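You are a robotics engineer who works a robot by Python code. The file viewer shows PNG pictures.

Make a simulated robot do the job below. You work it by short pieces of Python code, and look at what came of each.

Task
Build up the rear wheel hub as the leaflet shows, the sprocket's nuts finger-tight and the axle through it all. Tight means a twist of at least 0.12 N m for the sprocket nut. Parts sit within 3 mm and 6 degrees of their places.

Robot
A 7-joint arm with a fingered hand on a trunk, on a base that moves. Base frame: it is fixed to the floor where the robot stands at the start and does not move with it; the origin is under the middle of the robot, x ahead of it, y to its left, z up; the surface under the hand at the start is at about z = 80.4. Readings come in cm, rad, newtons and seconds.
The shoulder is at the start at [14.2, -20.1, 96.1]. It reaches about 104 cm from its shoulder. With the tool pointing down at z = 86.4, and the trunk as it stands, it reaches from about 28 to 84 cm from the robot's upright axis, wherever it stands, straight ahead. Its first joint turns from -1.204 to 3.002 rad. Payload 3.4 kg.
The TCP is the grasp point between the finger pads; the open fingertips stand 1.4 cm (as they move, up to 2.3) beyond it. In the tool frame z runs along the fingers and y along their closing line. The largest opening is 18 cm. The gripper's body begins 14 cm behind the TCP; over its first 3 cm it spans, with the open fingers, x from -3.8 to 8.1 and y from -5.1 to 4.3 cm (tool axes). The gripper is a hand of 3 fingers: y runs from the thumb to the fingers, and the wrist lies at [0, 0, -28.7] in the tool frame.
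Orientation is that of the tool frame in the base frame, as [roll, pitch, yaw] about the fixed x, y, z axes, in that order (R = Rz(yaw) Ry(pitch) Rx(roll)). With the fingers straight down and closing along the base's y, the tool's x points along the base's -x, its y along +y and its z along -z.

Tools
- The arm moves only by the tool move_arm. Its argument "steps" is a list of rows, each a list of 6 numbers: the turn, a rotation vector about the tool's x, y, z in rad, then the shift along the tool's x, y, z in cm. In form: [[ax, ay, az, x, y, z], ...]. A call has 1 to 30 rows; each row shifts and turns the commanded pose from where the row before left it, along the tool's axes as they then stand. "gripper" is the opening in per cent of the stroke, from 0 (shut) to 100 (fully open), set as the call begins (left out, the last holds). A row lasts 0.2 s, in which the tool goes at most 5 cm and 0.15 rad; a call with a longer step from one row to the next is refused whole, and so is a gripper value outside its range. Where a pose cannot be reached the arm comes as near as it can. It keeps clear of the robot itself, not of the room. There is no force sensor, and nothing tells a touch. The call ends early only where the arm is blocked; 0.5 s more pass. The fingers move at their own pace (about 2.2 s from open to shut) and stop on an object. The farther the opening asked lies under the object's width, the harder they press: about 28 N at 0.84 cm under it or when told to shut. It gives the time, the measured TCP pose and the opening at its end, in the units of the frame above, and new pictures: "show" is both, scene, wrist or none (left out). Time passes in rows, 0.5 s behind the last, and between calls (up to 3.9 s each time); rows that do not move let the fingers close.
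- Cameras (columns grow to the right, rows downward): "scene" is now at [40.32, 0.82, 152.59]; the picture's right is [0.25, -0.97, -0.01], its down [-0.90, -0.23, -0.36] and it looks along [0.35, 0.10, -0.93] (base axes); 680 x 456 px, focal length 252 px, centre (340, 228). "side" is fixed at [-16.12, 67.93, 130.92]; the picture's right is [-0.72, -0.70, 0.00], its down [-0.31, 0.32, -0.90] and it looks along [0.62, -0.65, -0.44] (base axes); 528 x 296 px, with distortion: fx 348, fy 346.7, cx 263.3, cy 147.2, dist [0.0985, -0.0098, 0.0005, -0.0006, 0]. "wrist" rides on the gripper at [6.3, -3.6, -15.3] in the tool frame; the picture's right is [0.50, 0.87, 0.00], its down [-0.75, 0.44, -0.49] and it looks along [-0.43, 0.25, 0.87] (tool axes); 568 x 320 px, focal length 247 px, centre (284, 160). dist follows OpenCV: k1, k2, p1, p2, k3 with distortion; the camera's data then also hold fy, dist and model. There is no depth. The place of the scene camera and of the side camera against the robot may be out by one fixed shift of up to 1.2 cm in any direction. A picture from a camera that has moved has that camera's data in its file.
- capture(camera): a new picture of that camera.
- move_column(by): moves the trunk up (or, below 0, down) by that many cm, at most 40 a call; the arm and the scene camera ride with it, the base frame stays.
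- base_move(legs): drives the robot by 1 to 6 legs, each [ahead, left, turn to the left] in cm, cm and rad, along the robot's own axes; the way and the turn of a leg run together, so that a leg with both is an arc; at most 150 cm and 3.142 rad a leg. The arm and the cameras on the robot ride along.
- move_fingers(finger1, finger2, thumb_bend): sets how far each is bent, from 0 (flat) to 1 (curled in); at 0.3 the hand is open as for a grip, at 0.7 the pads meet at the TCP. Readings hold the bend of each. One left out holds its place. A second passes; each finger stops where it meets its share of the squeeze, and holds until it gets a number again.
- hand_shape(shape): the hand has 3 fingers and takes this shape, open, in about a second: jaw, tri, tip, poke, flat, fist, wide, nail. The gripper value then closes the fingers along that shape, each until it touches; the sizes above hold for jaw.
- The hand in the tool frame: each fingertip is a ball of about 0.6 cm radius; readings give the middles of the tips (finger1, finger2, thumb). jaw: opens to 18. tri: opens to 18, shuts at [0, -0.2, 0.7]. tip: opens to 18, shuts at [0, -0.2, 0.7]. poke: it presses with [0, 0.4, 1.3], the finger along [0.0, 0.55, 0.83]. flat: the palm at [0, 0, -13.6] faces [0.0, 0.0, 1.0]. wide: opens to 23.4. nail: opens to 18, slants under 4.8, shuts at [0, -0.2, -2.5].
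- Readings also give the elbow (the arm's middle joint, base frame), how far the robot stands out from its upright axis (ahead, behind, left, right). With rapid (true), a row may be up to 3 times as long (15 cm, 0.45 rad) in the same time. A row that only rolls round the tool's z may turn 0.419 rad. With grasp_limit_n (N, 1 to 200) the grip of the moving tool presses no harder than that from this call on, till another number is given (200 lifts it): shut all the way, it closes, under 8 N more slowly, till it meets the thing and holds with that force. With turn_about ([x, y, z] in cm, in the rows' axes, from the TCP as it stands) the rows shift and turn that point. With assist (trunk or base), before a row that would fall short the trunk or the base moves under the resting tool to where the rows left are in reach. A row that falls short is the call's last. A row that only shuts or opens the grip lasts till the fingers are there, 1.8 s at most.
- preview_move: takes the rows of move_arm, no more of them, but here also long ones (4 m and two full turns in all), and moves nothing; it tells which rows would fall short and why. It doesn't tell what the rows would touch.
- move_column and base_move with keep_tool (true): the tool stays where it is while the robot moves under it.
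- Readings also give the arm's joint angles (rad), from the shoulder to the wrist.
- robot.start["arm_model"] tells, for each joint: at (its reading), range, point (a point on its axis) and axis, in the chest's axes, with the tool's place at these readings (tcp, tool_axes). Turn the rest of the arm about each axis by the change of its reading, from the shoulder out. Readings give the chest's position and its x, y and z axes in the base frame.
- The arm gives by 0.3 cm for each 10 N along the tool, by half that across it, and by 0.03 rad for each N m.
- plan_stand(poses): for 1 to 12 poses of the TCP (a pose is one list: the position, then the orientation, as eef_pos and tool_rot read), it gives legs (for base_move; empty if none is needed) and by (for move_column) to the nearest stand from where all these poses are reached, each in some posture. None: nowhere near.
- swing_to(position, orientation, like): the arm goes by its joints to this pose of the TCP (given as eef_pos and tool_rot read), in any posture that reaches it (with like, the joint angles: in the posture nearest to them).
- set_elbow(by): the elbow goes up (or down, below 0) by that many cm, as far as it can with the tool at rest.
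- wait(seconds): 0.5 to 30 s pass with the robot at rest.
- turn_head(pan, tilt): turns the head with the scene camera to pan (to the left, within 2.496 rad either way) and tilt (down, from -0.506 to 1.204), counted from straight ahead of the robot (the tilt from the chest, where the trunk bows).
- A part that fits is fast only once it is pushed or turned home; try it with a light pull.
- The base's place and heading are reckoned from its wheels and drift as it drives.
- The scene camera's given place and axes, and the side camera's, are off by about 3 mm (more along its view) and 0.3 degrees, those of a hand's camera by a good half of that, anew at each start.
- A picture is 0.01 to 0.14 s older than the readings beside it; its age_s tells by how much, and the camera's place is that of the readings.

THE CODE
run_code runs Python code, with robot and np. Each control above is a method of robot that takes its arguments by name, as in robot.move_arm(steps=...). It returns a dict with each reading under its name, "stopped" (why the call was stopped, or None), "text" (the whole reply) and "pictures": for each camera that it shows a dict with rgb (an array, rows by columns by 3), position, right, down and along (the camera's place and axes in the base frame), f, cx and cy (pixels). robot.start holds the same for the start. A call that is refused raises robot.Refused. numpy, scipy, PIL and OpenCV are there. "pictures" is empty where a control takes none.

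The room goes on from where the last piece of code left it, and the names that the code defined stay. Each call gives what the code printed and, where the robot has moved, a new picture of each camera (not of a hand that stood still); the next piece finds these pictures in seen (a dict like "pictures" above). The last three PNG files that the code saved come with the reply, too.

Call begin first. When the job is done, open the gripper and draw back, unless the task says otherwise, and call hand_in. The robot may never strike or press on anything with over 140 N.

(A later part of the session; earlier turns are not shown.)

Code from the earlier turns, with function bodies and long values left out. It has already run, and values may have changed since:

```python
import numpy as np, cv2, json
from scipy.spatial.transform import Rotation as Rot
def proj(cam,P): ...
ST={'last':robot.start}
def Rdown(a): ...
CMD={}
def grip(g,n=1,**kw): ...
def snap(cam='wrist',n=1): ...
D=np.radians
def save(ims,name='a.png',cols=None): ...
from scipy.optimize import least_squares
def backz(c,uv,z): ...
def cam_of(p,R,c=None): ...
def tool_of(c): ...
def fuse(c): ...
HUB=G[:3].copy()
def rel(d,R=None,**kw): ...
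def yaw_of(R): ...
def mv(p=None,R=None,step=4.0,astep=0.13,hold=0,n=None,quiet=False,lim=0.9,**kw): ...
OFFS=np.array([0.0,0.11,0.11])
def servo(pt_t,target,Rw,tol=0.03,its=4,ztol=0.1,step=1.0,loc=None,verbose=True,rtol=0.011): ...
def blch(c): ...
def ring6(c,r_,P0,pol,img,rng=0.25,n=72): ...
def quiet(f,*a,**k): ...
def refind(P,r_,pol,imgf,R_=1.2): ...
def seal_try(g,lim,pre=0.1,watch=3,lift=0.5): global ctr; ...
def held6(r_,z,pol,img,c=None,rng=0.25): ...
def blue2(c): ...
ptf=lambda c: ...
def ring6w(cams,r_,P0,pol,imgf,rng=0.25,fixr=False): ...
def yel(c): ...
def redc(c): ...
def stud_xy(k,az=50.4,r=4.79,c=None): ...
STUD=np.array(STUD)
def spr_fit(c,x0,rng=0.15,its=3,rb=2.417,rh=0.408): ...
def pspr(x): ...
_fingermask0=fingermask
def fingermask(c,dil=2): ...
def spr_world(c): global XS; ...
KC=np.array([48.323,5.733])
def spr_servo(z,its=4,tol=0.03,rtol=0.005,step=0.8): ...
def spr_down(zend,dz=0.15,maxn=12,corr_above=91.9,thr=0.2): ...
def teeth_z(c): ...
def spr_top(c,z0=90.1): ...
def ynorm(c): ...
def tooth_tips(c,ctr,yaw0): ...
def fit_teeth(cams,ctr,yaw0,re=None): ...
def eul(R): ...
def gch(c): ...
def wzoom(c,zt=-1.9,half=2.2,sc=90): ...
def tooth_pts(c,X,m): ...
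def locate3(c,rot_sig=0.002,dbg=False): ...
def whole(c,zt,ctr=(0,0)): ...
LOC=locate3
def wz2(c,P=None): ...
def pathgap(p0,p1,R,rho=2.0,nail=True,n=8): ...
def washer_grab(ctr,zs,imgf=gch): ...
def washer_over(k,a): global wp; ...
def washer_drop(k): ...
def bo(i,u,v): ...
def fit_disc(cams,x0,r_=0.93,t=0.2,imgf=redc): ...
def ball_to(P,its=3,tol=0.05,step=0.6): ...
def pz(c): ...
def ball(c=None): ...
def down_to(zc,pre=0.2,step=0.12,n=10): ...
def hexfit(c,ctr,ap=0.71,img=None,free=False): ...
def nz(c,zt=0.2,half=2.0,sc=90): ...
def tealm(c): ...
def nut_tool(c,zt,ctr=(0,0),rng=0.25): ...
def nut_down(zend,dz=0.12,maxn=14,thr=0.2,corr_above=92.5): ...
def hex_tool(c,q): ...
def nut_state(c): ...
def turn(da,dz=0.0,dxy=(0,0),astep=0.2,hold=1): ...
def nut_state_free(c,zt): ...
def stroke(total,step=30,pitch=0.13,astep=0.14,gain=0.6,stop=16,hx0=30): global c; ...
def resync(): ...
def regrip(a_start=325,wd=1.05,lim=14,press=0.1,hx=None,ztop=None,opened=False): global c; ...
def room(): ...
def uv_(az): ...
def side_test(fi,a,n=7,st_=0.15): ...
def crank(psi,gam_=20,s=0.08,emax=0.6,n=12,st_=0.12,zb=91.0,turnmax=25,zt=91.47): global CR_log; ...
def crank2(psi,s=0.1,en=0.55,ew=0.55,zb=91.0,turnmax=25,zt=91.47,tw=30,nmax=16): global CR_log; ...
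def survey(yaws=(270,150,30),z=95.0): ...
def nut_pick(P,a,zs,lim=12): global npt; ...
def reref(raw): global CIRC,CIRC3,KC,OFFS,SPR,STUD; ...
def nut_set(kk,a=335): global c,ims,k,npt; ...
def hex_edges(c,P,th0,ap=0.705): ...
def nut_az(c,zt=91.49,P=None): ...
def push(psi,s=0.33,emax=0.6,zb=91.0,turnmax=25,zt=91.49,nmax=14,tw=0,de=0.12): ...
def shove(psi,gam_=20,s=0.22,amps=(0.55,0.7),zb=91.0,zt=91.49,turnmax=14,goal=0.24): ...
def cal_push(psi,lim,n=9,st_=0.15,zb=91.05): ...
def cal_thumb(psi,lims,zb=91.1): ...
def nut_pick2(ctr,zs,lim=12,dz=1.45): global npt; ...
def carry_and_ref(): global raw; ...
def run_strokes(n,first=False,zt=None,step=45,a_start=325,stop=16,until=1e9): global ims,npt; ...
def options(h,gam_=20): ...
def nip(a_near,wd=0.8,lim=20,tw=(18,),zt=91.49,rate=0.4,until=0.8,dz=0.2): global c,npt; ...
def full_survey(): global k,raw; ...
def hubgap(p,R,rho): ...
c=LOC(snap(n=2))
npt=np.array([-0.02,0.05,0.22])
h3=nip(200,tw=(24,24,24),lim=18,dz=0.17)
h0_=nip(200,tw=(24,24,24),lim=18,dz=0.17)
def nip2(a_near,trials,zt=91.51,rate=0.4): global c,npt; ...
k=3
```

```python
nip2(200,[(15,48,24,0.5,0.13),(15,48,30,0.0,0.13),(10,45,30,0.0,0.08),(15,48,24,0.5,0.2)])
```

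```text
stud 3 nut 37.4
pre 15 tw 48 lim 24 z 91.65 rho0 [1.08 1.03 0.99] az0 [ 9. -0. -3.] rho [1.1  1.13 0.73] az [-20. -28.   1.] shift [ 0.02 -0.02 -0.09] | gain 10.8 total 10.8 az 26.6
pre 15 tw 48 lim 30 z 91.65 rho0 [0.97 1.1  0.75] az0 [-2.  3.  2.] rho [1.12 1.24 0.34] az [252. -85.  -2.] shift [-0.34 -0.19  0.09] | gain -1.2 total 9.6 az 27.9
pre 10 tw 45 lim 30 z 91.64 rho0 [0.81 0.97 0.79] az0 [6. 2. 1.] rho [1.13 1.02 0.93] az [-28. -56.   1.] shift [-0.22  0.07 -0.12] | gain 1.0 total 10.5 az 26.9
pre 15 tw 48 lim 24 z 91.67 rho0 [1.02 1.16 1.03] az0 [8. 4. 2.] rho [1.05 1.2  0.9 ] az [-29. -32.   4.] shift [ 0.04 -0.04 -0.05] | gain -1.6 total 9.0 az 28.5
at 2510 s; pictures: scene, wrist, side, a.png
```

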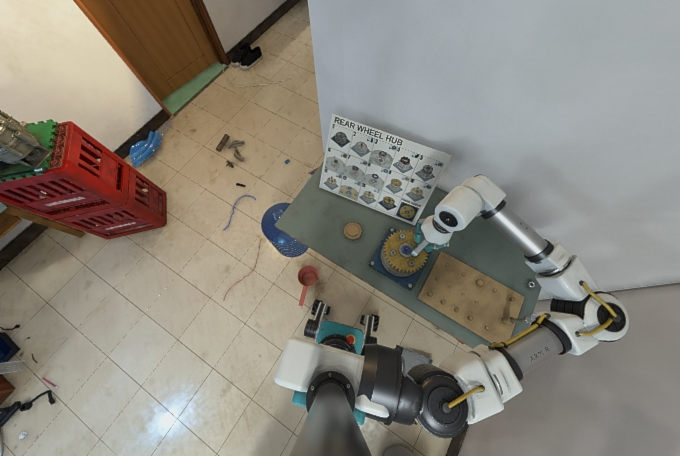

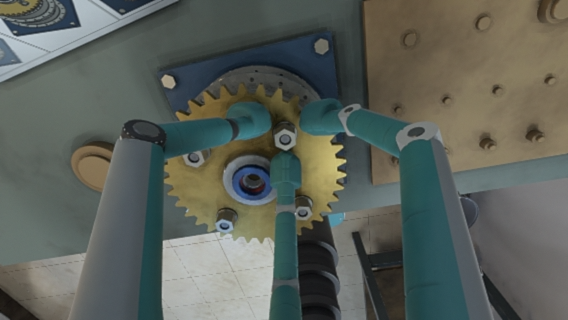

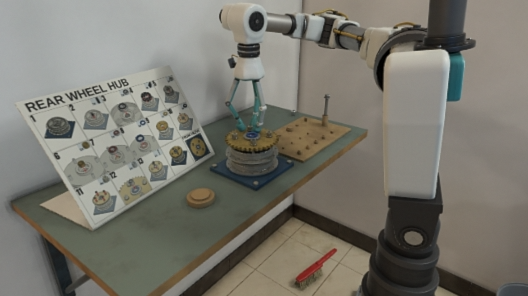

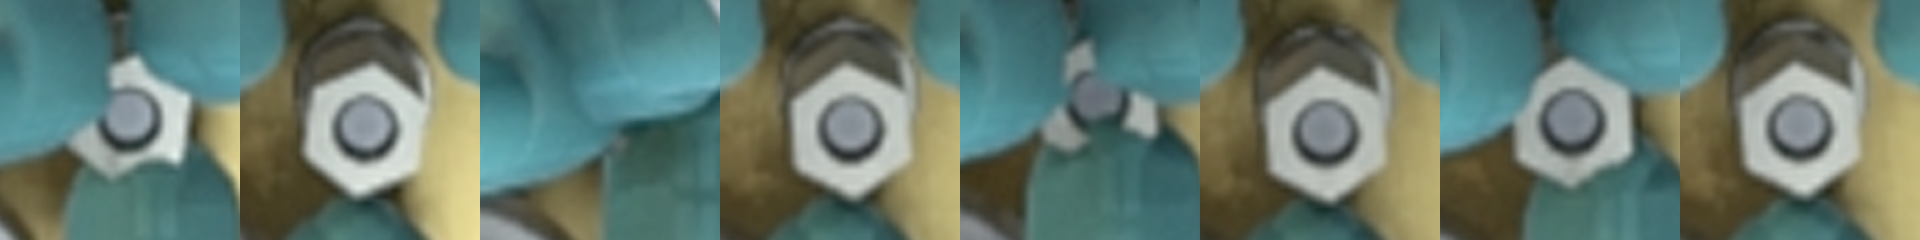

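```python
def tighten(kk,a_near=200,maxn=9,quiet_n=3):
    global k
    k=kk;tr=[(15,48,24,0.5,0.13),(15,48,25,0.45,0.1)];still=0;n=0;tot=0;best=None
    while n<maxn and still<quiet_n:
        h,G=nip2(a_near,[tr[n%2]]);n+=1;tot+=G[0]
        still=still+1 if G[0]<1.8 else 0
    resync();rel([0,0,93.6-CMD['p'][2]],step=1);print('== stud',kk,'gain',round(tot,1),'az',round(h,1),'tries',n)
tighten(1)
```

```text
stud 1 nut 29.0
pre 15 tw 48 lim 24 z 91.60 rho0 [0.97 0.96 0.86] az0 [-0. -3. -1.] rho [1.32 0.95 0.86] az [327. -40.  -1.] shift [-0.19 -0.1  -0.2 ] | gain -0.4 total -0.4 az 29.4
stud 1 nut 29.4
pre 15 tw 48 lim 25 z 91.65 rho0 [0.8  0.85 0.71] az0 [10. 12.  4.] rho [0.78 0.77 0.7 ] az [-14. -19.  -3.] shift [-0.09 -0.01 -0.13] | gain 19.8 total 19.8 az 9.6
stud 1 nut 9.5
pre 15 tw 48 lim 24 z 91.61 rho0 [0.95 1.03 1.03] az0 [8. 5. 0.] rho [1.16 0.85 0.77] az [318. -52.  -3.] shift [-0.21 -0.07 -0.06] | gain 2.1 total 2.1 az 7.3
stud 1 nut 7.4
pre 15 tw 48 lim 25 z 91.56 rho0 [0.81 0.95 0.73] az0 [21. 15.  2.] rho [0.98 0.89 0.68] az [329. -44.   2.] shift [-0.27  0.02 -0.16] | gain 3.4 total 3.4 az 4.0
stud 1 nut 4.1
pre 15 tw 48 lim 24 z 91.66 rho0 [1.16 1.11 0.89] az0 [7. 6. 1.] rho [1.41 1.06 0.91] az [-29. -45.  -2.] shift [-0.2  -0.15 -0.07] | gain 9.8 total 9.8 az 54.3
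stud 1 nut 54.3
pre 15 tw 48 lim 25 z 91.61 rho0 [1.14 1.09 0.87] az0 [9. 4. 3.] rho [1.36 0.85 0.67] az [327. -63.   3.] shift [-0.35 -0.09 -0.31] | gain -0.8 total -0.8 az 55.1
stud 1 nut 55.1
pre 15 tw 48 lim 24 z 91.67 rho0 [1.09 0.94 1.03] az0 [8. 8. 2.] rho [1.49 0.99 0.88] az [-30. -52.   4.] shift [-0.23 -0.29 -0.3 ] | gain 0.2 total 0.2 az 55.0
stud 1 nut 55.0
pre 15 tw 48 lim 25 z 91.67 rho0 [1.15 0.98 0.97] az0 [6. 7. 2.] rho [1.39 1.09 0.73] az [325. -62.  -1.] shift [-0.39 -0.16 -0.49] | gain 0.7 total 0.7 az 54.3
== stud 1 gain 34.7 az 54.3 tries 8
at 2576 s; pictures: scene, wrist, side, a.png
```

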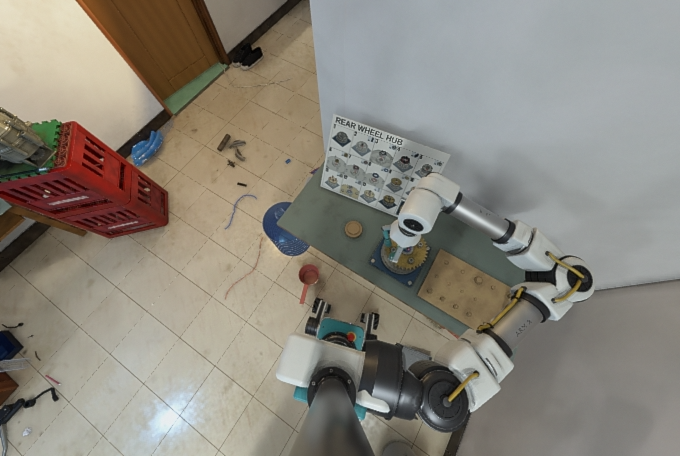

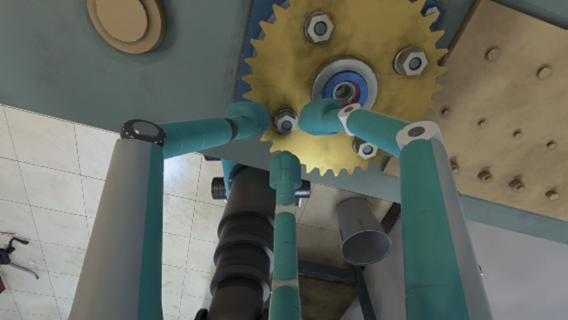

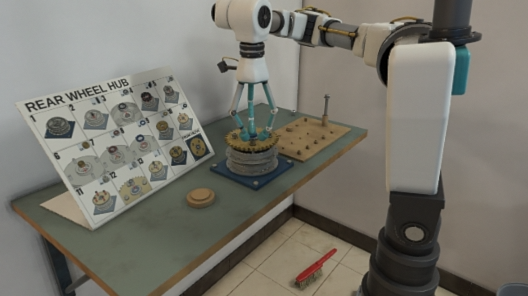

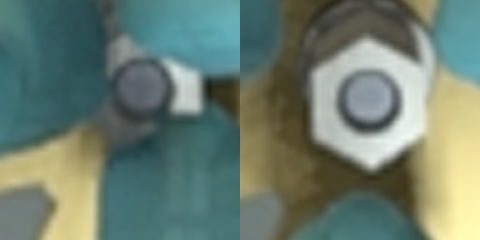

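```python
V=full_survey()
```

```text
n 59 1 [] med 0.55 [0.037 0.168 0.094] [-0.2  0.3  1.7]
n 54 1 [] med 0.54 [-0.009  0.207 -0.104] [ 1.  -0.6  1.1]
n 55 3 [] med 0.46 [-0.029  0.158  0.052] [-1.8  0.7  1.1]
[48.425  5.857 90.079] tilt [ 0.06 -0.17] yaw 4.1 re 7.186 [30, 28, 32] 0.29
[48.444  5.789 91.05   1.595] n [72, 72, 72] med 0.025
OFFS [-0.001  0.178  0.021] dyaw -1.59 shift [0.127 0.062] sprocket [0.114 0.08 ]
0 [51.597  9.4   91.513  0.414] [-0.01 -0.  ] az [30.8 31.6 30.2] rel. to sprocket 26.7
1 [44.852  8.939 91.534  0.415] [ 0.   -0.01] az [54.4 54.2 54.8] rel. to sprocket 50.3
2 [45.315  2.199 91.533  0.415] [0.02 0.  ] az [44.9 46.6 45.6] rel. to sprocket 41.5
3 [52.06   2.656 91.509  0.418] [0.01 0.02] az [26.1 25.9 25.4] rel. to sprocket 21.8
at 2590 s; pictures: scene, wrist, side, b.png
```

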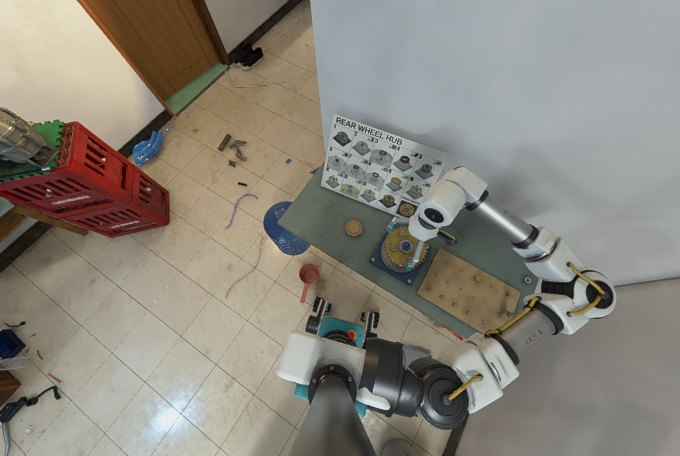

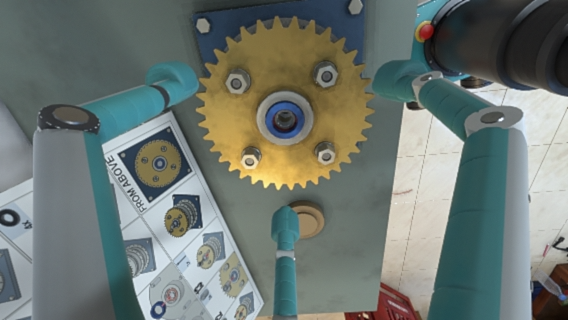

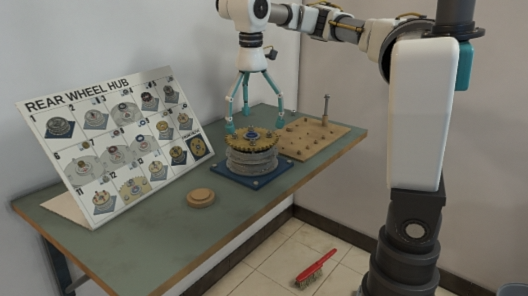

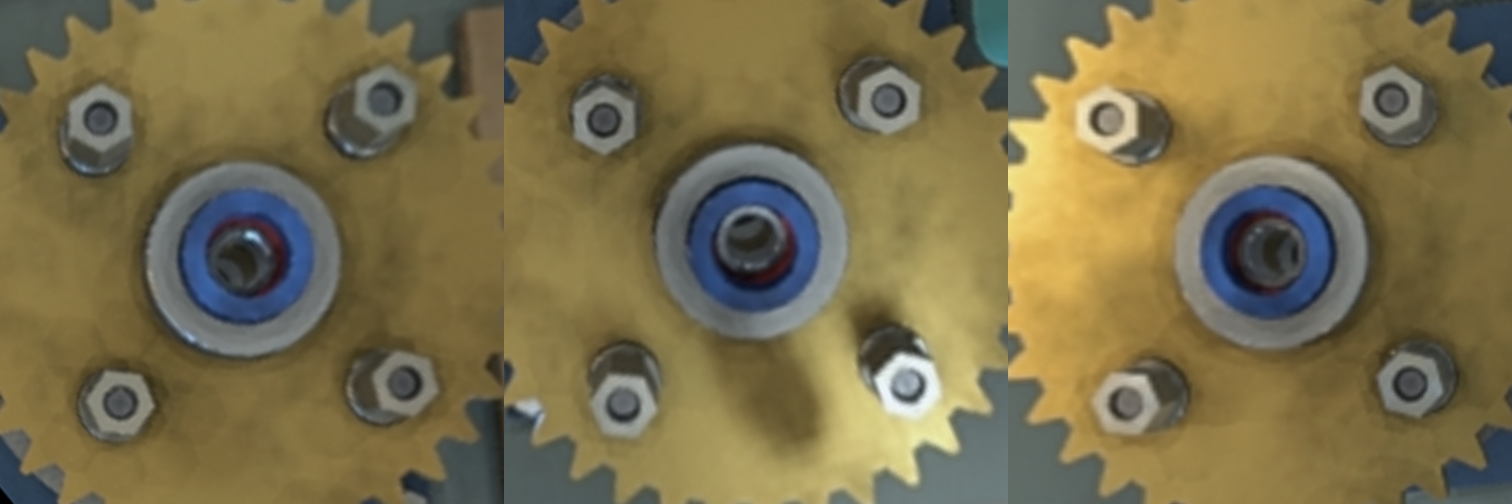

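```python
tighten(0);V=full_survey()
```

```text
stud 0 nut 30.9
pre 15 tw 48 lim 24 z 91.60 rho0 [0.92 1.1  0.87] az0 [ 5. -1.  0.] rho [1.17 0.98 0.46] az [310. -54.  -2.] shift [-0.29 -0.1   0.05] | gain -0.3 total -0.3 az 31.3
stud 0 nut 31.3
pre 15 tw 48 lim 25 z 91.67 rho0 [1.02 1.07 0.88] az0 [ 8.  6. -2.] rho [1.12 1.16 0.56] az [265. -69.   3.] shift [-0.46 -0.11  0.02] | gain -2.2 total -2.2 az 33.5
stud 0 nut 33.4
pre 15 tw 48 lim 24 z 91.60 rho0 [1.05 0.95 0.9 ] az0 [-4.  6.  2.] rho [1.19 0.92 0.58] az [-29. -61.   6.] shift [-0.32 -0.09 -0.05] | gain -0.5 total -0.5 az 33.9
== stud 0 gain -3.0 az 33.9 tries 3
n 57 2 [] med 0.54 [-0.085  0.183  0.124] [-0.7  0.2  1.1]
n 53 1 [] med 0.35 [-0.094  0.188  0.048] [0.5 0.3 1.2]
n 56 1 [] med 0.63 [-0.031  0.174  0.209] [-0.3 -0.4  2.2]
[48.382  5.858 90.062] tilt [ 0.18 -0.04] yaw 3.96 re 7.186 [31, 28, 30] 0.28
[48.407  5.773 91.05   1.592] n [72, 72, 72] med 0.034
OFFS [-0.066  0.181  0.117] dyaw -1.73 shift [0.09  0.046] sprocket [0.071 0.08 ]
0 [51.571  9.384 91.504  0.417] [-0.01  0.01] az [33.4 33.6 33.8] rel. to sprocket 29.7
1 [44.824  8.944 91.534  0.416] [0. 0.] az [54.4 54.2 54.9] rel. to sprocket 50.4
2 [45.265  2.198 91.54   0.416] [0.02 0.01] az [45.9 46.3 45.7] rel. to sprocket 41.9
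3 [52.011  2.633 91.514  0.418] [0.   0.02] az [25.1 26.3 26.2] rel. to sprocket 22.2
at 2635 s; pictures: scene, wrist, side, a.png, b.png
```

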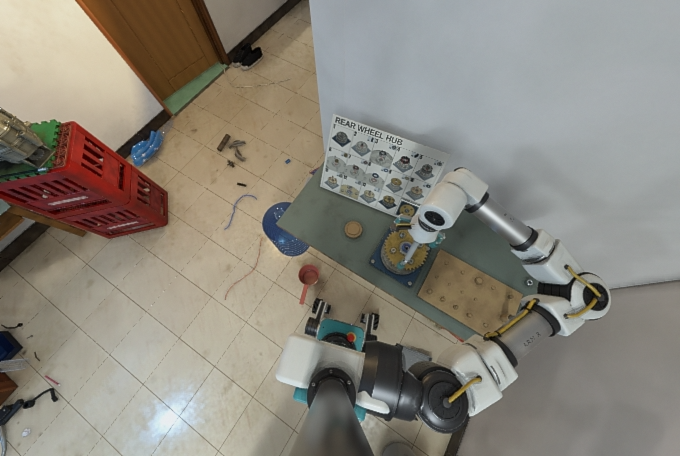

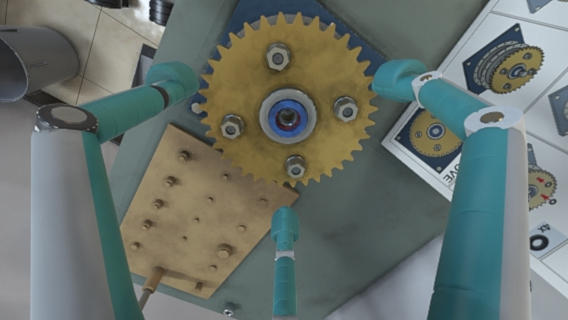

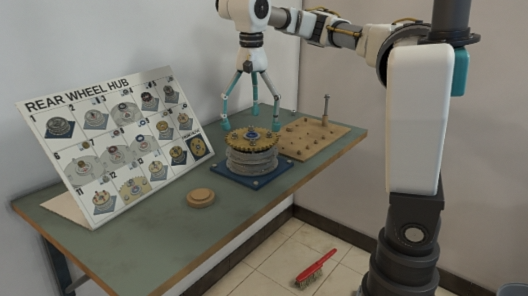

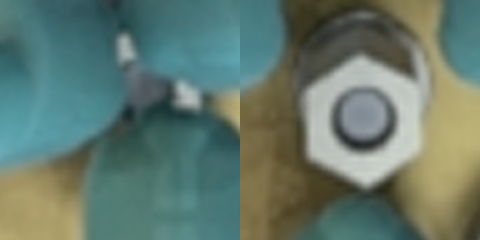

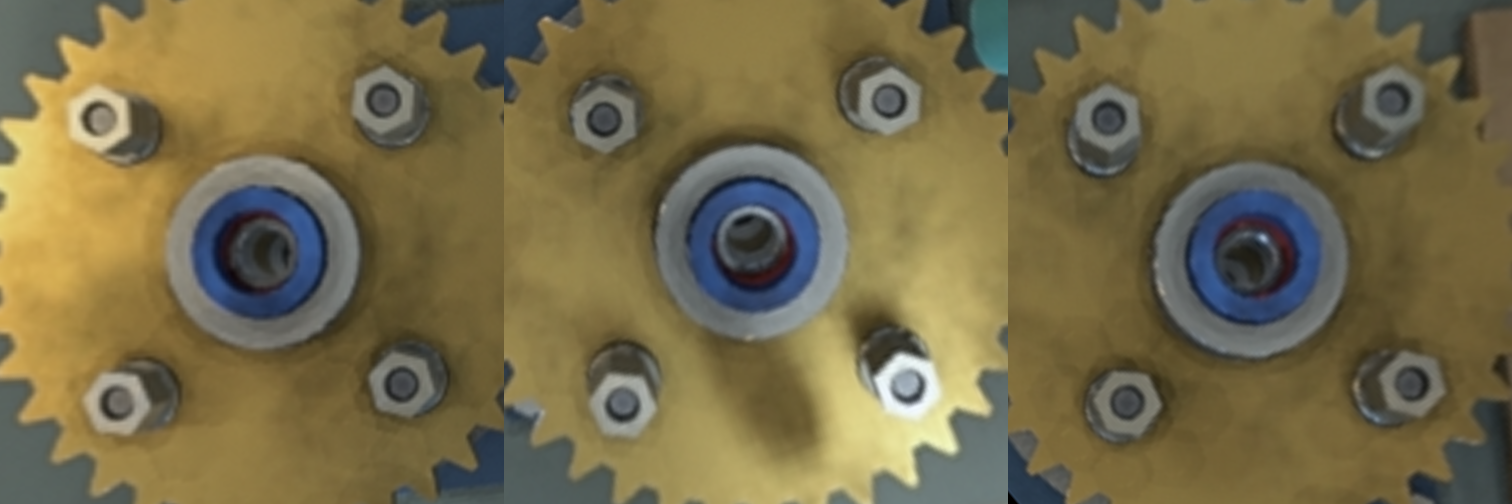

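```python
tighten(2);V=full_survey()
```

```text
stud 2 nut 45.1
pre 15 tw 48 lim 24 z 91.64 rho0 [0.73 0.92 0.62] az0 [27. 20.  1.] rho [0.87 0.85 0.62] az [-30. -22.   1.] shift [-0.05 -0.07 -0.11] | gain 5.3 total 5.3 az 39.7
stud 2 nut 39.7
pre 15 tw 48 lim 25 z 91.63 rho0 [0.61 0.91 0.65] az0 [30. 14.  1.] rho [0.8  0.77 0.65] az [-17. -30.  -3.] shift [-0.06  0.01 -0.09] | gain 5.4 total 5.4 az 34.3
stud 2 nut 34.1
pre 15 tw 48 lim 24 z 91.62 rho0 [0.92 0.98 0.87] az0 [31. 20. -5.] rho [1.1  0.88 0.91] az [-28. -37.  -3.] shift [-0.16  0.06 -0.11] | gain 1.3 total 1.3 az 32.8
stud 2 nut 32.8
pre 15 tw 48 lim 25 z 91.62 rho0 [0.9  1.05 0.83] az0 [ 1.  4. -3.] rho [1.14 1.11 0.17] az [ 254. -101.   13.] shift [-0.34 -0.08  0.12] | gain -5.2 total -5.2 az 38.0
stud 2 nut 38.0
pre 15 tw 48 lim 24 z 91.61 rho0 [1.16 0.88 0.83] az0 [7. 4. 0.] rho [1.37 0.47 0.38] az [-18.  46.  -3.] shift [-0.19 -0.07 -0.24] | gain 0.1 total 0.1 az 37.9
== stud 2 gain 7.0 az 37.9 tries 5
n 54 2 [] med 0.42 [-0.008  0.207  0.059] [-0.6  0.5  1.8]
n 52 2 [] med 0.69 [-0.046  0.232  0.022] [ 0.7 -0.2  3.4]
n 59 1 [] med 0.61 [0.011 0.157 0.064] [ 0.1 -0.7  2.2]
[48.373  5.8   90.111] tilt [0.3  0.14] yaw 7.45 re 7.186 [30, 30, 30] 0.2
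[48.393  5.757 91.05   1.592] n [72, 72, 72] med 0.018
OFFS [-0.018  0.198  0.053] dyaw 1.76 shift [0.076 0.03 ] sprocket [0.062 0.023]
0 [51.334  9.538 91.512  0.415] [-0.01 -0.01] az [36. 38. 37.] rel. to sprocket 29.6
1 [44.632  8.68  91.538  0.416] [ 0.01 -0.02] az [59.1 58.5 58.4] rel. to sprocket 51.1
2 [45.487  1.984 91.527  0.414] [ 0.03 -0.  ] az [38.6 38.  38.2] rel. to sprocket 30.8
3 [52.19   2.832 91.518  0.416] [0.01 0.01] az [28.9 29.6 30. ] rel. to sprocket 22.2
at 2699 s; pictures: scene, wrist, side, a.png, b.png
```

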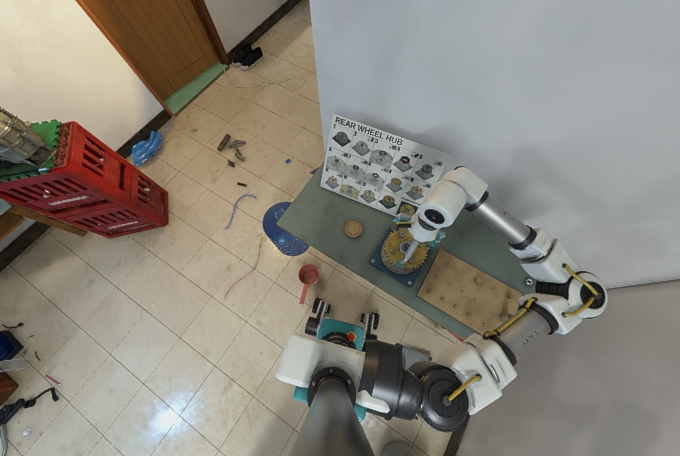

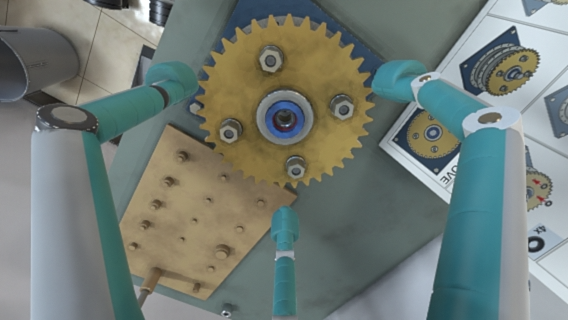

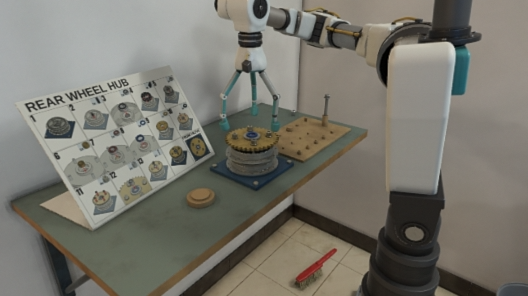

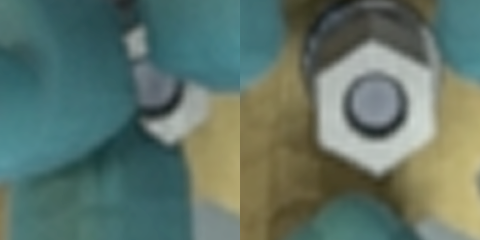

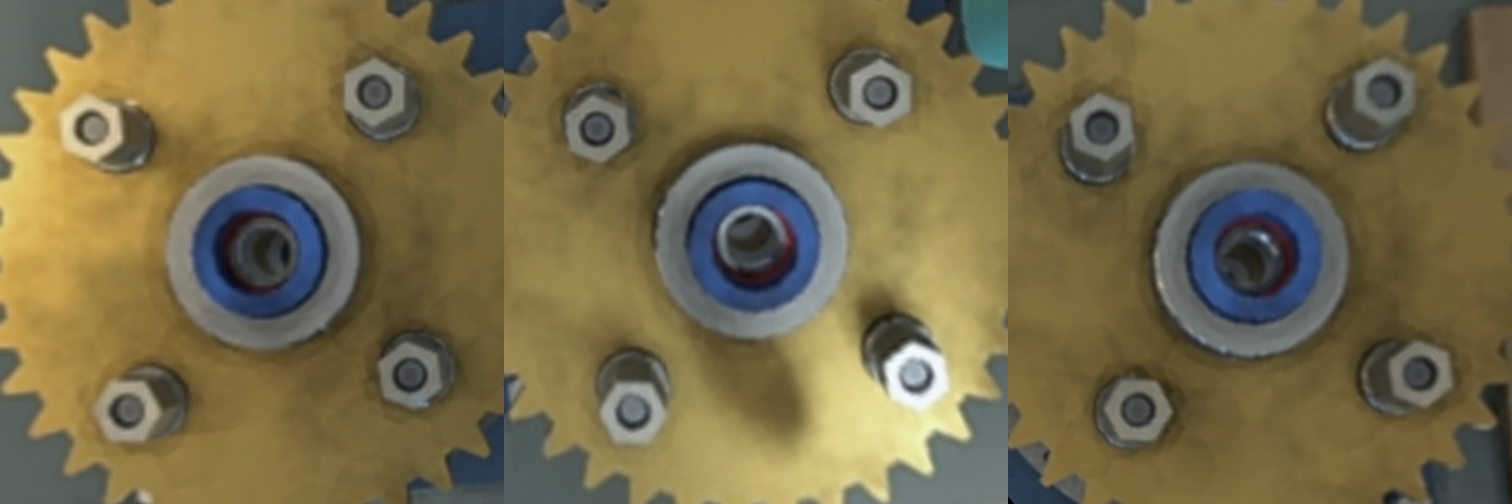

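```python
def nip3(a_near,trials,zt=91.51,rate=0.3):
    """trials: (pre, twist, limit, width, dz, side push)"""
    global npt,c
    npt=np.array([-0.01,0.04,0.0]);resync();im=[]
    if np.linalg.norm(CMD['p'][:2]-STUD[k][:2])>0.5 or CMD['p'][2]>92.5:
        if CMD['p'][2]<93.3:rel([0,0,93.5-CMD['p'][2]],step=1)
        mv(np.r_[STUD[k][:2]-OFFS[:2],93.3],Rdown(D(a_near)),astep=0.15,quiet=True,hold=1);grip(2.4/18*100,2)
    def meas():
        c=LOC(snap(n=2));hh,P=nut_az(c,zt);return c,hh,P
    c,h0,P=meas();h=h0;print('stud',k,'nut',round(h0,1));G=[]
    for pre,t_,lim,wd,dz,lat in trials:
        a=a_near+((h-30-a_near+30)%60-30)+pre
        da=(a-np.degrees(yaw_of(CMD['R']))+180)%360-180
        if abs(da)>8:turn(da,0,astep=0.3,hold=0)
        c=servo(npt,np.r_[STUD[k][:2],zt+dz],Rdown(D(a)),tol=0.04,its=4,ztol=0.06,rtol=0.02,verbose=False);p,R=tool_of(c)
        grip(wd/18*100,3,grasp_limit_n=lim);t0=np.array(ST['last']['fingertips'])
        dxy=(Rdown(D(a-t_*0.7))@[lat,0,0])[:2]
        turn(-t_,0,dxy,astep=rate,hold=0);c=LOC(snap());t=np.array(ST['last']['fingertips']);p2,R2=tool_of(c);im.append(nz(c,0.15,1.5,80))
        grip(2.7/18*100,1);rel(np.r_[-dxy,0.15],hold=0);grip(2.4/18*100,1);c,hh,P=meas();g=(hh-h+45)%60-45;h+=g;im.append(nz(c,0.3,1.5,80));G.append(-g)
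        azf=lambda t:((np.degrees(np.arctan2(t[:,1],t[:,0]))-[30,150,270]+180)%360-180).round(0)
        print(f'pre {pre} tw {t_} lim {lim} lat {lat} z {p[2]:.2f} rho0 {np.hypot(t0[:,0],t0[:,1]).round(2)} az0 {azf(t0)} rho {np.hypot(t[:,0],t[:,1]).round(2)} az {azf(t)} shift {(R2.T@(p2-p)).round(2)} | gain {-g:.1f} total {h0-h:.1f} az {h%60:.1f}')
    save(im,'a.png',cols=min(8,len(im)));return h%60,G
k=0;nip3(260,[(5,25,22,0.6,0.14,0.2),(5,25,22,0.6,0.14,0.3),(8,30,24,0.5,0.14,0.25)])
```

```text
stud 0 nut 36.5
pre 5 tw 25 lim 22 lat 0.2 z 91.63 rho0 [1.06 0.96 1.04] az0 [-3.  5.  1.] rho [1.21 0.94 1.04] az [-20. -26.   1.] shift [-0.14  0.02  0.03] | gain 0.9 total 0.9 az 35.6
pre 5 tw 25 lim 22 lat 0.3 z 91.66 rho0 [1.09 1.15 0.99] az0 [ 3.  4. -2.] rho [1.02 1.11 0.86] az [-16. -23.  -1.] shift [ 0.   -0.05  0.05] | gain 1.4 total 2.3 az 34.2
pre 8 tw 30 lim 24 lat 0.25 z 91.65 rho0 [1.05 1.09 0.95] az0 [ 0.  6. -1.] rho [0.88 1.08 0.72] az [-27. -27.   4.] shift [-0.02 -0.02  0.06] | gain -0.5 total 1.7 az 34.8
at 2727 s; pictures: scene, wrist, side, a.png
```

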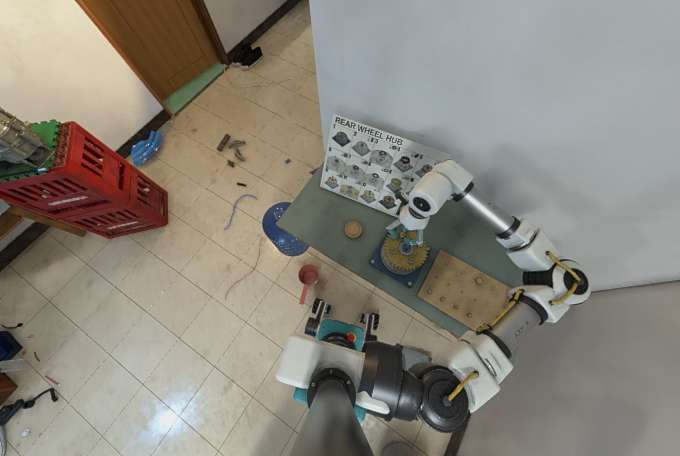

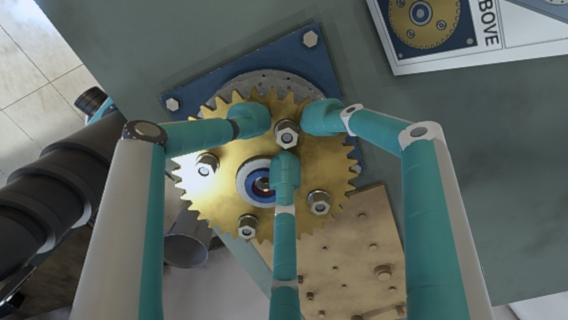

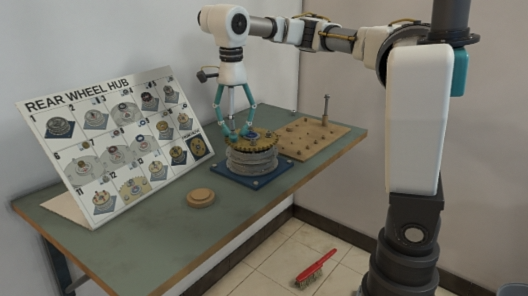

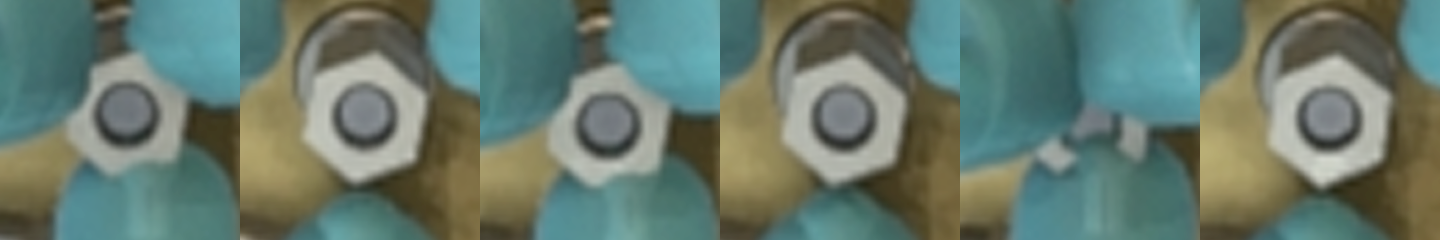

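```python
nip3(260,[(15,42,24,0.5,0.14,0.35),(15,48,24,0.5,0.14,0.2),(15,40,24,0.5,0.14,0.5),(15,48,24,0.5,0.14,0.1)],rate=0.4)
```

```text
stud 0 nut 34.7
pre 15 tw 42 lim 24 lat 0.35 z 91.65 rho0 [1.03 0.98 0.9 ] az0 [4. 8. 5.] rho [0.93 0.87 0.63] az [-47. -47.   0.] shift [-0.04 -0.05  0.06] | gain 0.4 total 0.4 az 34.4
pre 15 tw 48 lim 24 lat 0.2 z 91.63 rho0 [1.11 1.1  0.86] az0 [3. 3. 0.] rho [0.97 0.95 0.48] az [-37. -50.   1.] shift [-0.06 -0.02 -0.02] | gain 0.8 total 1.2 az 33.6
Traceback (most recent call last):
  File "code248", line 1, in <module>
    nip3(260,[(15,42,24,0.5,0.14,0.35),(15,48,24,0.5,0.14,0.2),(15,40,24,0.5,0.14,0.5),(15,48,24,0.5,0.14,0.1)],rate=0.4)
    ~~~~^^^^^^^^^^^^^^^^^^^^^^^^^^^^^^^^^^^^^^^^^^^^^^^^^^^^^^^^^^^^^^^^^^^^^^^^^^^^^^^^^^^^^^^^^^^^^^^^^^^^^^^^^^^^^^^^^
  File "code247", line 18, in nip3
    turn(-t_,0,dxy,astep=rate,hold=0);c=LOC(snap());t=np.array(ST['last']['fingertips']);p2,R2=tool_of(c);im.append(nz(c,0.15,1.5,80))
    ~~~~^^^^^^^^^^^^^^^^^^^^^^^^^^^^^
  File "code179", line 14, in turn
    r=send(rows+[[0.]*6]*hold);CMD['p'],CMD['R']=pp,RR
  File "code6", line 22, in send
    r=upd(robot.move_arm(steps=rows[i:i+30],**k))
          ~~~~~~~~~~~~~~^^^^^^^^^^^^^^^^^^^^^^^^
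Refused: row 1 steps farther than a row can; nothing moved
at 2749 s; pictures: scene, wrist, side
```

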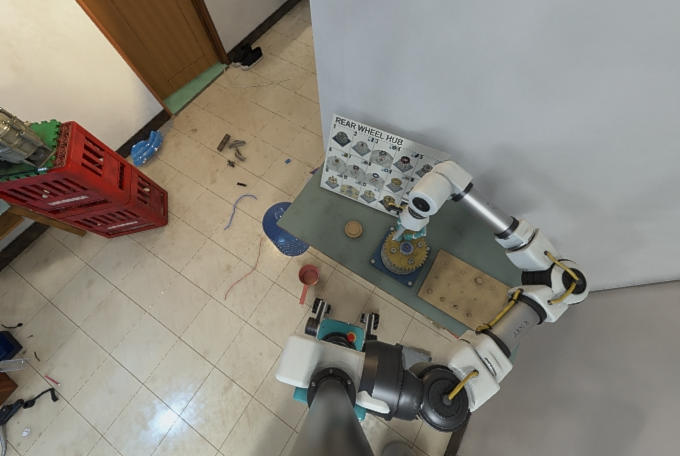

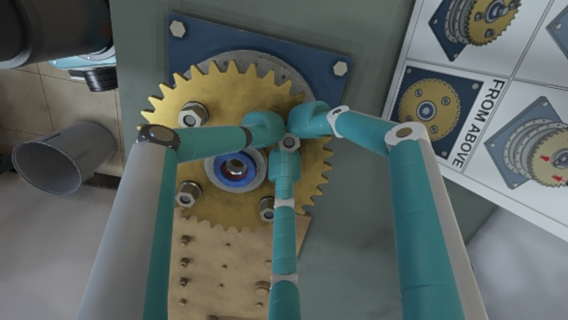

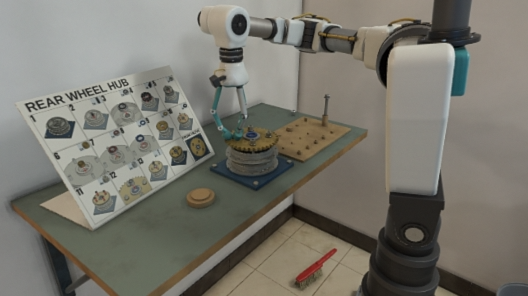

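```python
grip(2.4/18*100,2);rel([0,0,0.3],hold=0);resync();rel([0,0,93.4-CMD['p'][2]],step=1)
def feats(c0):
    g=cv2.cvtColor(c0['rgb'],cv2.COLOR_RGB2GRAY);m=cv2.dilate(_fingermask0(c0).astype(np.uint8),np.ones((15,15),np.uint8))==0
    uv=cv2.goodFeaturesToTrack(g,500,0.004,5,mask=m.astype(np.uint8),blockSize=5)[:,0,:].astype(float)
    P=backz(c0,uv+0.5,80.4);S=backz(c0,uv+0.5,90.1);S2=backz(c0,uv+0.5,85.5)
    hub=(np.linalg.norm(S[:,:2]-HUB[:2],axis=1)<8.6)|(np.linalg.norm(S2[:,:2]-HUB[:2],axis=1)<8.6)|(np.linalg.norm(P[:,:2]-HUB[:2],axis=1)<8.6)
    pl=np.abs((P[:,:2]-HUB[:2])@Rot.from_euler('z',D(5.55)).as_matrix()[:2,:2]).max(1)<9.3
    P[pl]=backz(c0,uv[pl]+0.5,81.5);fl=P[:,0]<34.5+0.0*P[:,1]
    P[fl]=backz(c0,uv[fl]+0.5,5.0)
    ok=~hub&(uv[:,0]>8)&(uv[:,0]<560)&(uv[:,1]>8)&(uv[:,1]<312)&(np.linalg.norm(P-c0['position'],axis=1)<200)
    return uv[ok],P[ok]
def relpose(c0,c1,guess=None,dbg=False):
    """true motion of the tool from picture c0 (located) to c1: shift and turn, base axes"""
    uv,P=feats(c0);g0=cv2.cvtColor(c0['rgb'],cv2.COLOR_RGB2GRAY);g1=cv2.cvtColor(c1['rgb'],cv2.COLOR_RGB2GRAY)
    p0,R0=tool_of(c0);x=np.zeros(6) if guess is None else np.array(guess,float)
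    mk=lambda x:cam_of(p0+x[:3],Rot.from_rotvec(x[3:]).as_matrix()@R0,c0)
    g1=np.clip(g1*(g0.mean()/g1.mean()),0,255).astype(np.uint8);m1=cv2.dilate(_fingermask0(fuse(c1)).astype(np.uint8),np.ones((13,13),np.uint8))>0
    for it in range(2):
        u1=(proj(mk(x),P)-0.5).astype(np.float32)
        u1,s,e=cv2.calcOpticalFlowPyrLK(g0,g1,uv.astype(np.float32),u1.copy(),winSize=(11,11),maxLevel=1-it,flags=cv2.OPTFLOW_USE_INITIAL_FLOW,criteria=(3,40,0.003))
        ok=(s[:,0]>0)&(u1[:,0]>6)&(u1[:,0]<562)&(u1[:,1]>6)&(u1[:,1]<314);ok[ok]&=~m1[u1[ok,1].astype(int),u1[ok,0].astype(int)]
        r=least_squares(lambda x:(proj(mk(x),P[ok])-0.5-u1[ok]).ravel(),x+1e-6,loss='cauchy',f_scale=0.12,x_scale=[.05]*3+[.002]*3);x=r.x
    if dbg:print('   n',ok.sum(),'med',np.median(np.abs(r.fun)).round(3))
    return x
npt=np.zeros(3);mv(np.r_[STUD[0][:2]-OFFS[:2],93.4],Rdown(D(235)),quiet=True,hold=2)
turn(10,astep=0.3);turn(-10,astep=0.3);c0=LOC(snap(n=3))
for d in (10,-10,10,-10,3,-3):
    turn(d,astep=0.3);turn(-d,astep=0.3);x=relpose(c0,snap(n=2),dbg=True);print(d,x[:3],np.degrees(x[3:]))
for j in range(4):
    turn(-0.15,astep=0.3);x=relpose(c0,snap(n=2));print('-0.15',x[:3],np.degrees(x[3:]))
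```

```text
n 176 med 0.068
10 [-0.018  0.046  0.072] [ 0.198 -0.223 -0.198]
   n 175 med 0.08
-10 [-0.068  0.055 -0.009] [-0.006 -0.115 -0.239]
   n 176 med 0.081
10 [-0.096  0.08   0.004] [ 0.054 -0.017 -0.084]
   n 176 med 0.144
-10 [-0.05   0.167 -0.031] [-0.293 -0.165 -0.277]
   n 175 med 0.138
3 [-0.044  0.132 -0.103] [ 0.048 -0.233 -0.184]
   n 175 med 0.108
-3 [-0.063  0.124 -0.064] [ 0.142 -0.131 -0.202]
-0.15 [-0.047  0.124 -0.074] [ 0.151 -0.129 -0.191]
-0.15 [-0.051  0.12  -0.071] [ 0.161 -0.14  -0.187]
-0.15 [-0.059  0.115  0.013] [ 0.095 -0.156 -0.233]
-0.15 [-0.067  0.045  0.048] [ 0.142 -0.136 -0.68 ]
at 2767 s; pictures: scene, wrist, side
```

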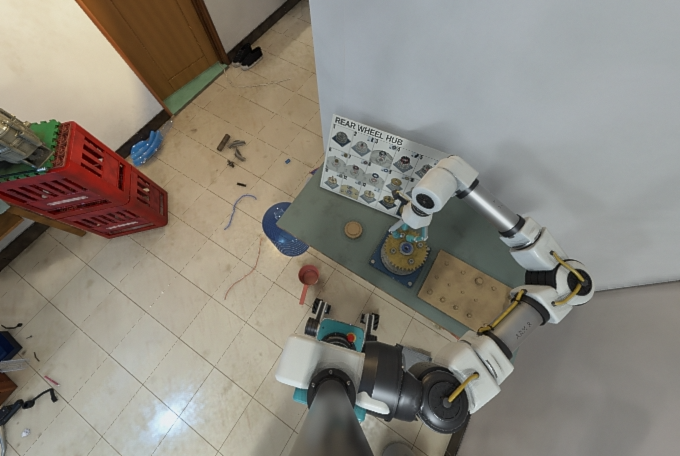

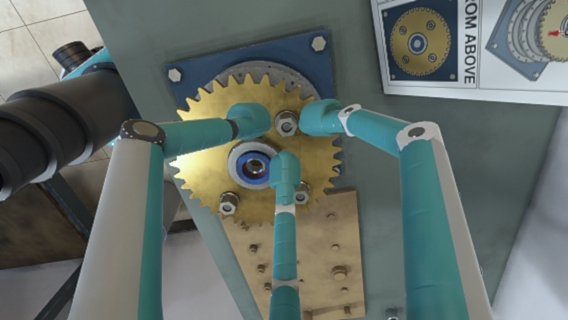

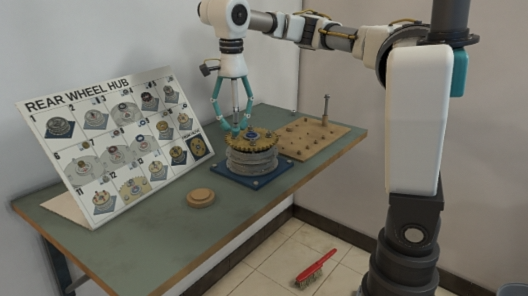

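```python
def nip4(a_near,trials,zt=91.51,rate=0.15,show=True):
    """trials: (pre, twist, limit, width, dz, side push); reads the held twist from the spring-back"""
    global npt,c
    npt=np.array([-0.01,0.04,0.0]);resync();im=[]
    if np.linalg.norm(CMD['p'][:2]-STUD[k][:2])>0.5 or CMD['p'][2]>92.5:
        if CMD['p'][2]<93.3:rel([0,0,93.5-CMD['p'][2]],step=1)
        mv(np.r_[STUD[k][:2]-OFFS[:2],93.3],Rdown(D(a_near)),astep=0.15,quiet=True,hold=1);grip(2.4/18*100,2)
    c=LOC(snap(n=2));h0,P=nut_az(c,zt);h=h0;print('stud',k,'nut',round(h0,1));G=[]
    for pre,t_,lim,wd,dz,lat in trials:
        a=a_near+((h-30-a_near+30)%60-30)+pre
        da=(a-np.degrees(yaw_of(CMD['R']))+180)%360-180
        if abs(da)>8:turn(da,0,astep=0.3,hold=0)
        c=servo(npt,np.r_[STUD[k][:2],zt+dz],Rdown(D(a)),tol=0.04,its=4,ztol=0.06,rtol=0.02,verbose=False);p,R=tool_of(c)
        grip(wd/18*100,3,grasp_limit_n=lim);t0=np.array(ST['last']['fingertips'])
        dxy=(Rdown(D(a-t_*0.7))@[lat,0,0])[:2]
        turn(-t_,0,dxy,astep=rate,hold=0);cA=snap();t=np.array(ST['last']['fingertips'])
        grip(2.5/18*100,1);cB=snap(n=2);cA=LOC(cA);x=relpose(cA,cB);p2,R2=tool_of(cA);im.append(nz(cA,0.15,1.5,80))
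        F=R2.T@x[:3]*[66.7,66.7,33];T=-x[5]/0.03
        rel(np.r_[-dxy,0.15],hold=0);c=LOC(snap(n=2));hh,P=nut_az(c,zt);g=(hh-h+45)%60-45;h+=g;im.append(nz(c,0.3,1.5,80));G.append((-g,T))
        azf=lambda t:((np.degrees(np.arctan2(t[:,1],t[:,0]))-[30,150,270]+180)%360-180).round(0)
        print(f'{(pre,t_,lim,lat)} z {p[2]:.2f} rho0 {np.hypot(t0[:,0],t0[:,1]).round(2)} az0 {azf(t0)} rho {np.hypot(t[:,0],t[:,1]).round(2)} az {azf(t)} shift {(R2.T@(p2-p)).round(2)} F {F.round(0)} T {T:.3f} | gain {-g:.1f} az {h%60:.1f}')
    save(im,'a.png',cols=min(8,len(im)));return h%60,G
k=0;_=nip4(260,[(0,12,16,0.9,0.15,0),(0,20,16,0.9,0.15,0),(0,15,22,0.6,0.15,0),(0,18,22,0.6,0.15,0.25)])
```

```text
stud 0 nut 34.0
(0, 12, 16, 0) z 91.65 rho0 [1.07 1.19 0.77] az0 [-5.  2. -1.] rho [1.15 1.12 0.77] az [-13.  -9.  -1.] shift [-0.1   0.06  0.04] F [ 2.  3. -1.] T 0.017 | gain 0.1 az 33.8
(0, 20, 16, 0) z 91.61 rho0 [1.19 1.11 0.95] az0 [-5.  2.  4.] rho [1.2  0.92 0.95] az [-20. -11.   4.] shift [-0.09  0.05  0.08] F [ 5.  2. -1.] T 0.066 | gain 0.0 az 33.8
(0, 15, 22, 0) z 91.65 rho0 [1.17 1.08 0.91] az0 [ 1.  6. -3.] rho [1.16 0.98 0.84] az [-16. -16.  -3.] shift [-0.05 -0.03  0.03] F [ 7. -3. -5.] T -0.009 | gain -0.1 az 33.9
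(0, 18, 22, 0.25) z 91.66 rho0 [0.99 1.05 0.92] az0 [ 0. -6. -2.] rho [1.13 1.03 0.92] az [-16. -18.  -2.] shift [-0.05 -0.01  0.03] F [ 18. -11.  -6.] T 0.031 | gain 0.7 az 33.2
at 2798 s; pictures: scene, wrist, side, a.png
```

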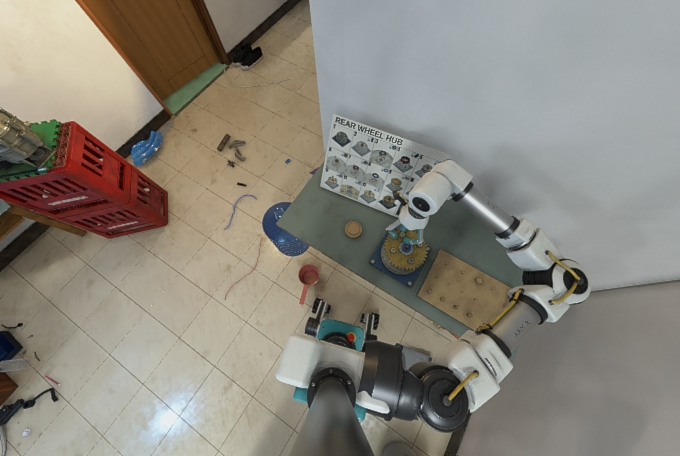

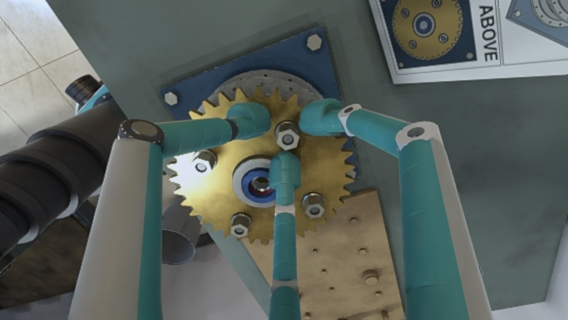

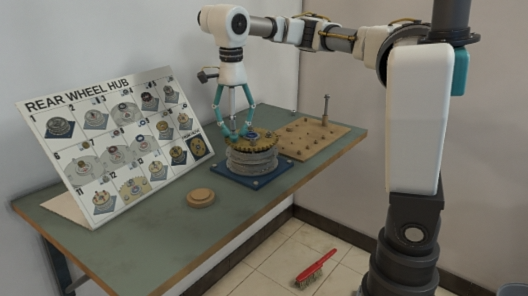

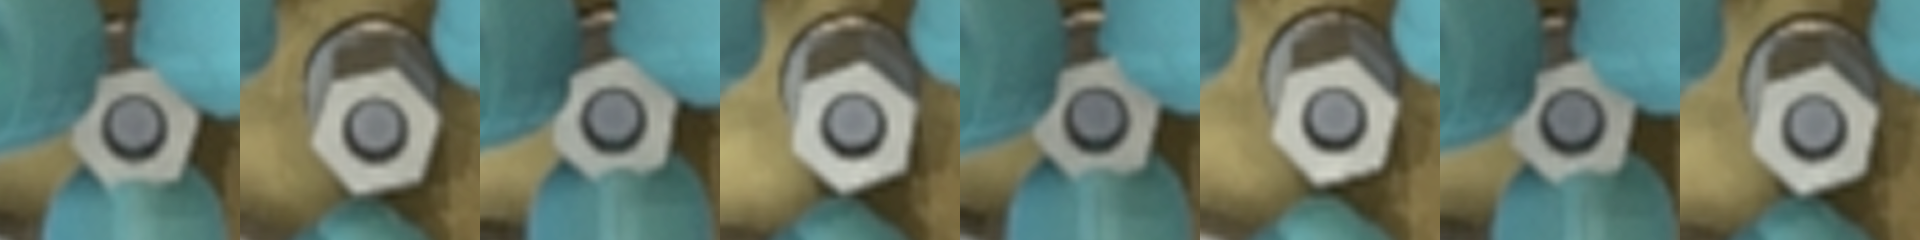

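```python
resync();rel([0,0,93.5-CMD['p'][2]],step=1);grip(4/18*100,2,grasp_limit_n=60)
psi=273.3;Rw=Rdown(D(psi));t0=np.array([0,-2.6,0.67]);A=np.r_[STUD[k][:2],91.05];N=uv_(psi);f=-N;B=A+N*1.6
for s_ in (0,0.6):
  for t in ([2.25,1.3,0.67],[-2.25,1.3,0.67],[3.6,2.1,0.67],[-3.6,2.1,0.67],[0,-4.2,0.67]):
    q=B+f*s_+Rw@(np.array(t)-t0);print(t,round(np.linalg.norm(q[:2]-KC)-2.42,2),round(np.linalg.norm(STUD[:,:2]-q[:2],axis=1).min()-0.9,2))
print(np.linalg.norm(B[:2]-KC)-2.42,Rw.T@f)
```

```text
[2.25, 1.3, 0.67] 5.82 3.05
[-2.25, 1.3, 0.67] 4.64 3.61
[3.6, 2.1, 0.67] 7.23 4.21
[-3.6, 2.1, 0.67] 5.59 3.63
[0, -4.2, 0.67] 0.12 1.36
[2.25, 1.3, 0.67] 6.15 3.2
[-2.25, 1.3, 0.67] 4.64 4.02
[3.6, 2.1, 0.67] 7.59 4.47
[-3.6, 2.1, 0.67] 5.5 3.87
[0, -4.2, 0.67] 0.62 0.99
1.320185169242054 [ 1. -0.  0.]
at 2800 s; pictures: scene, wrist, side
```

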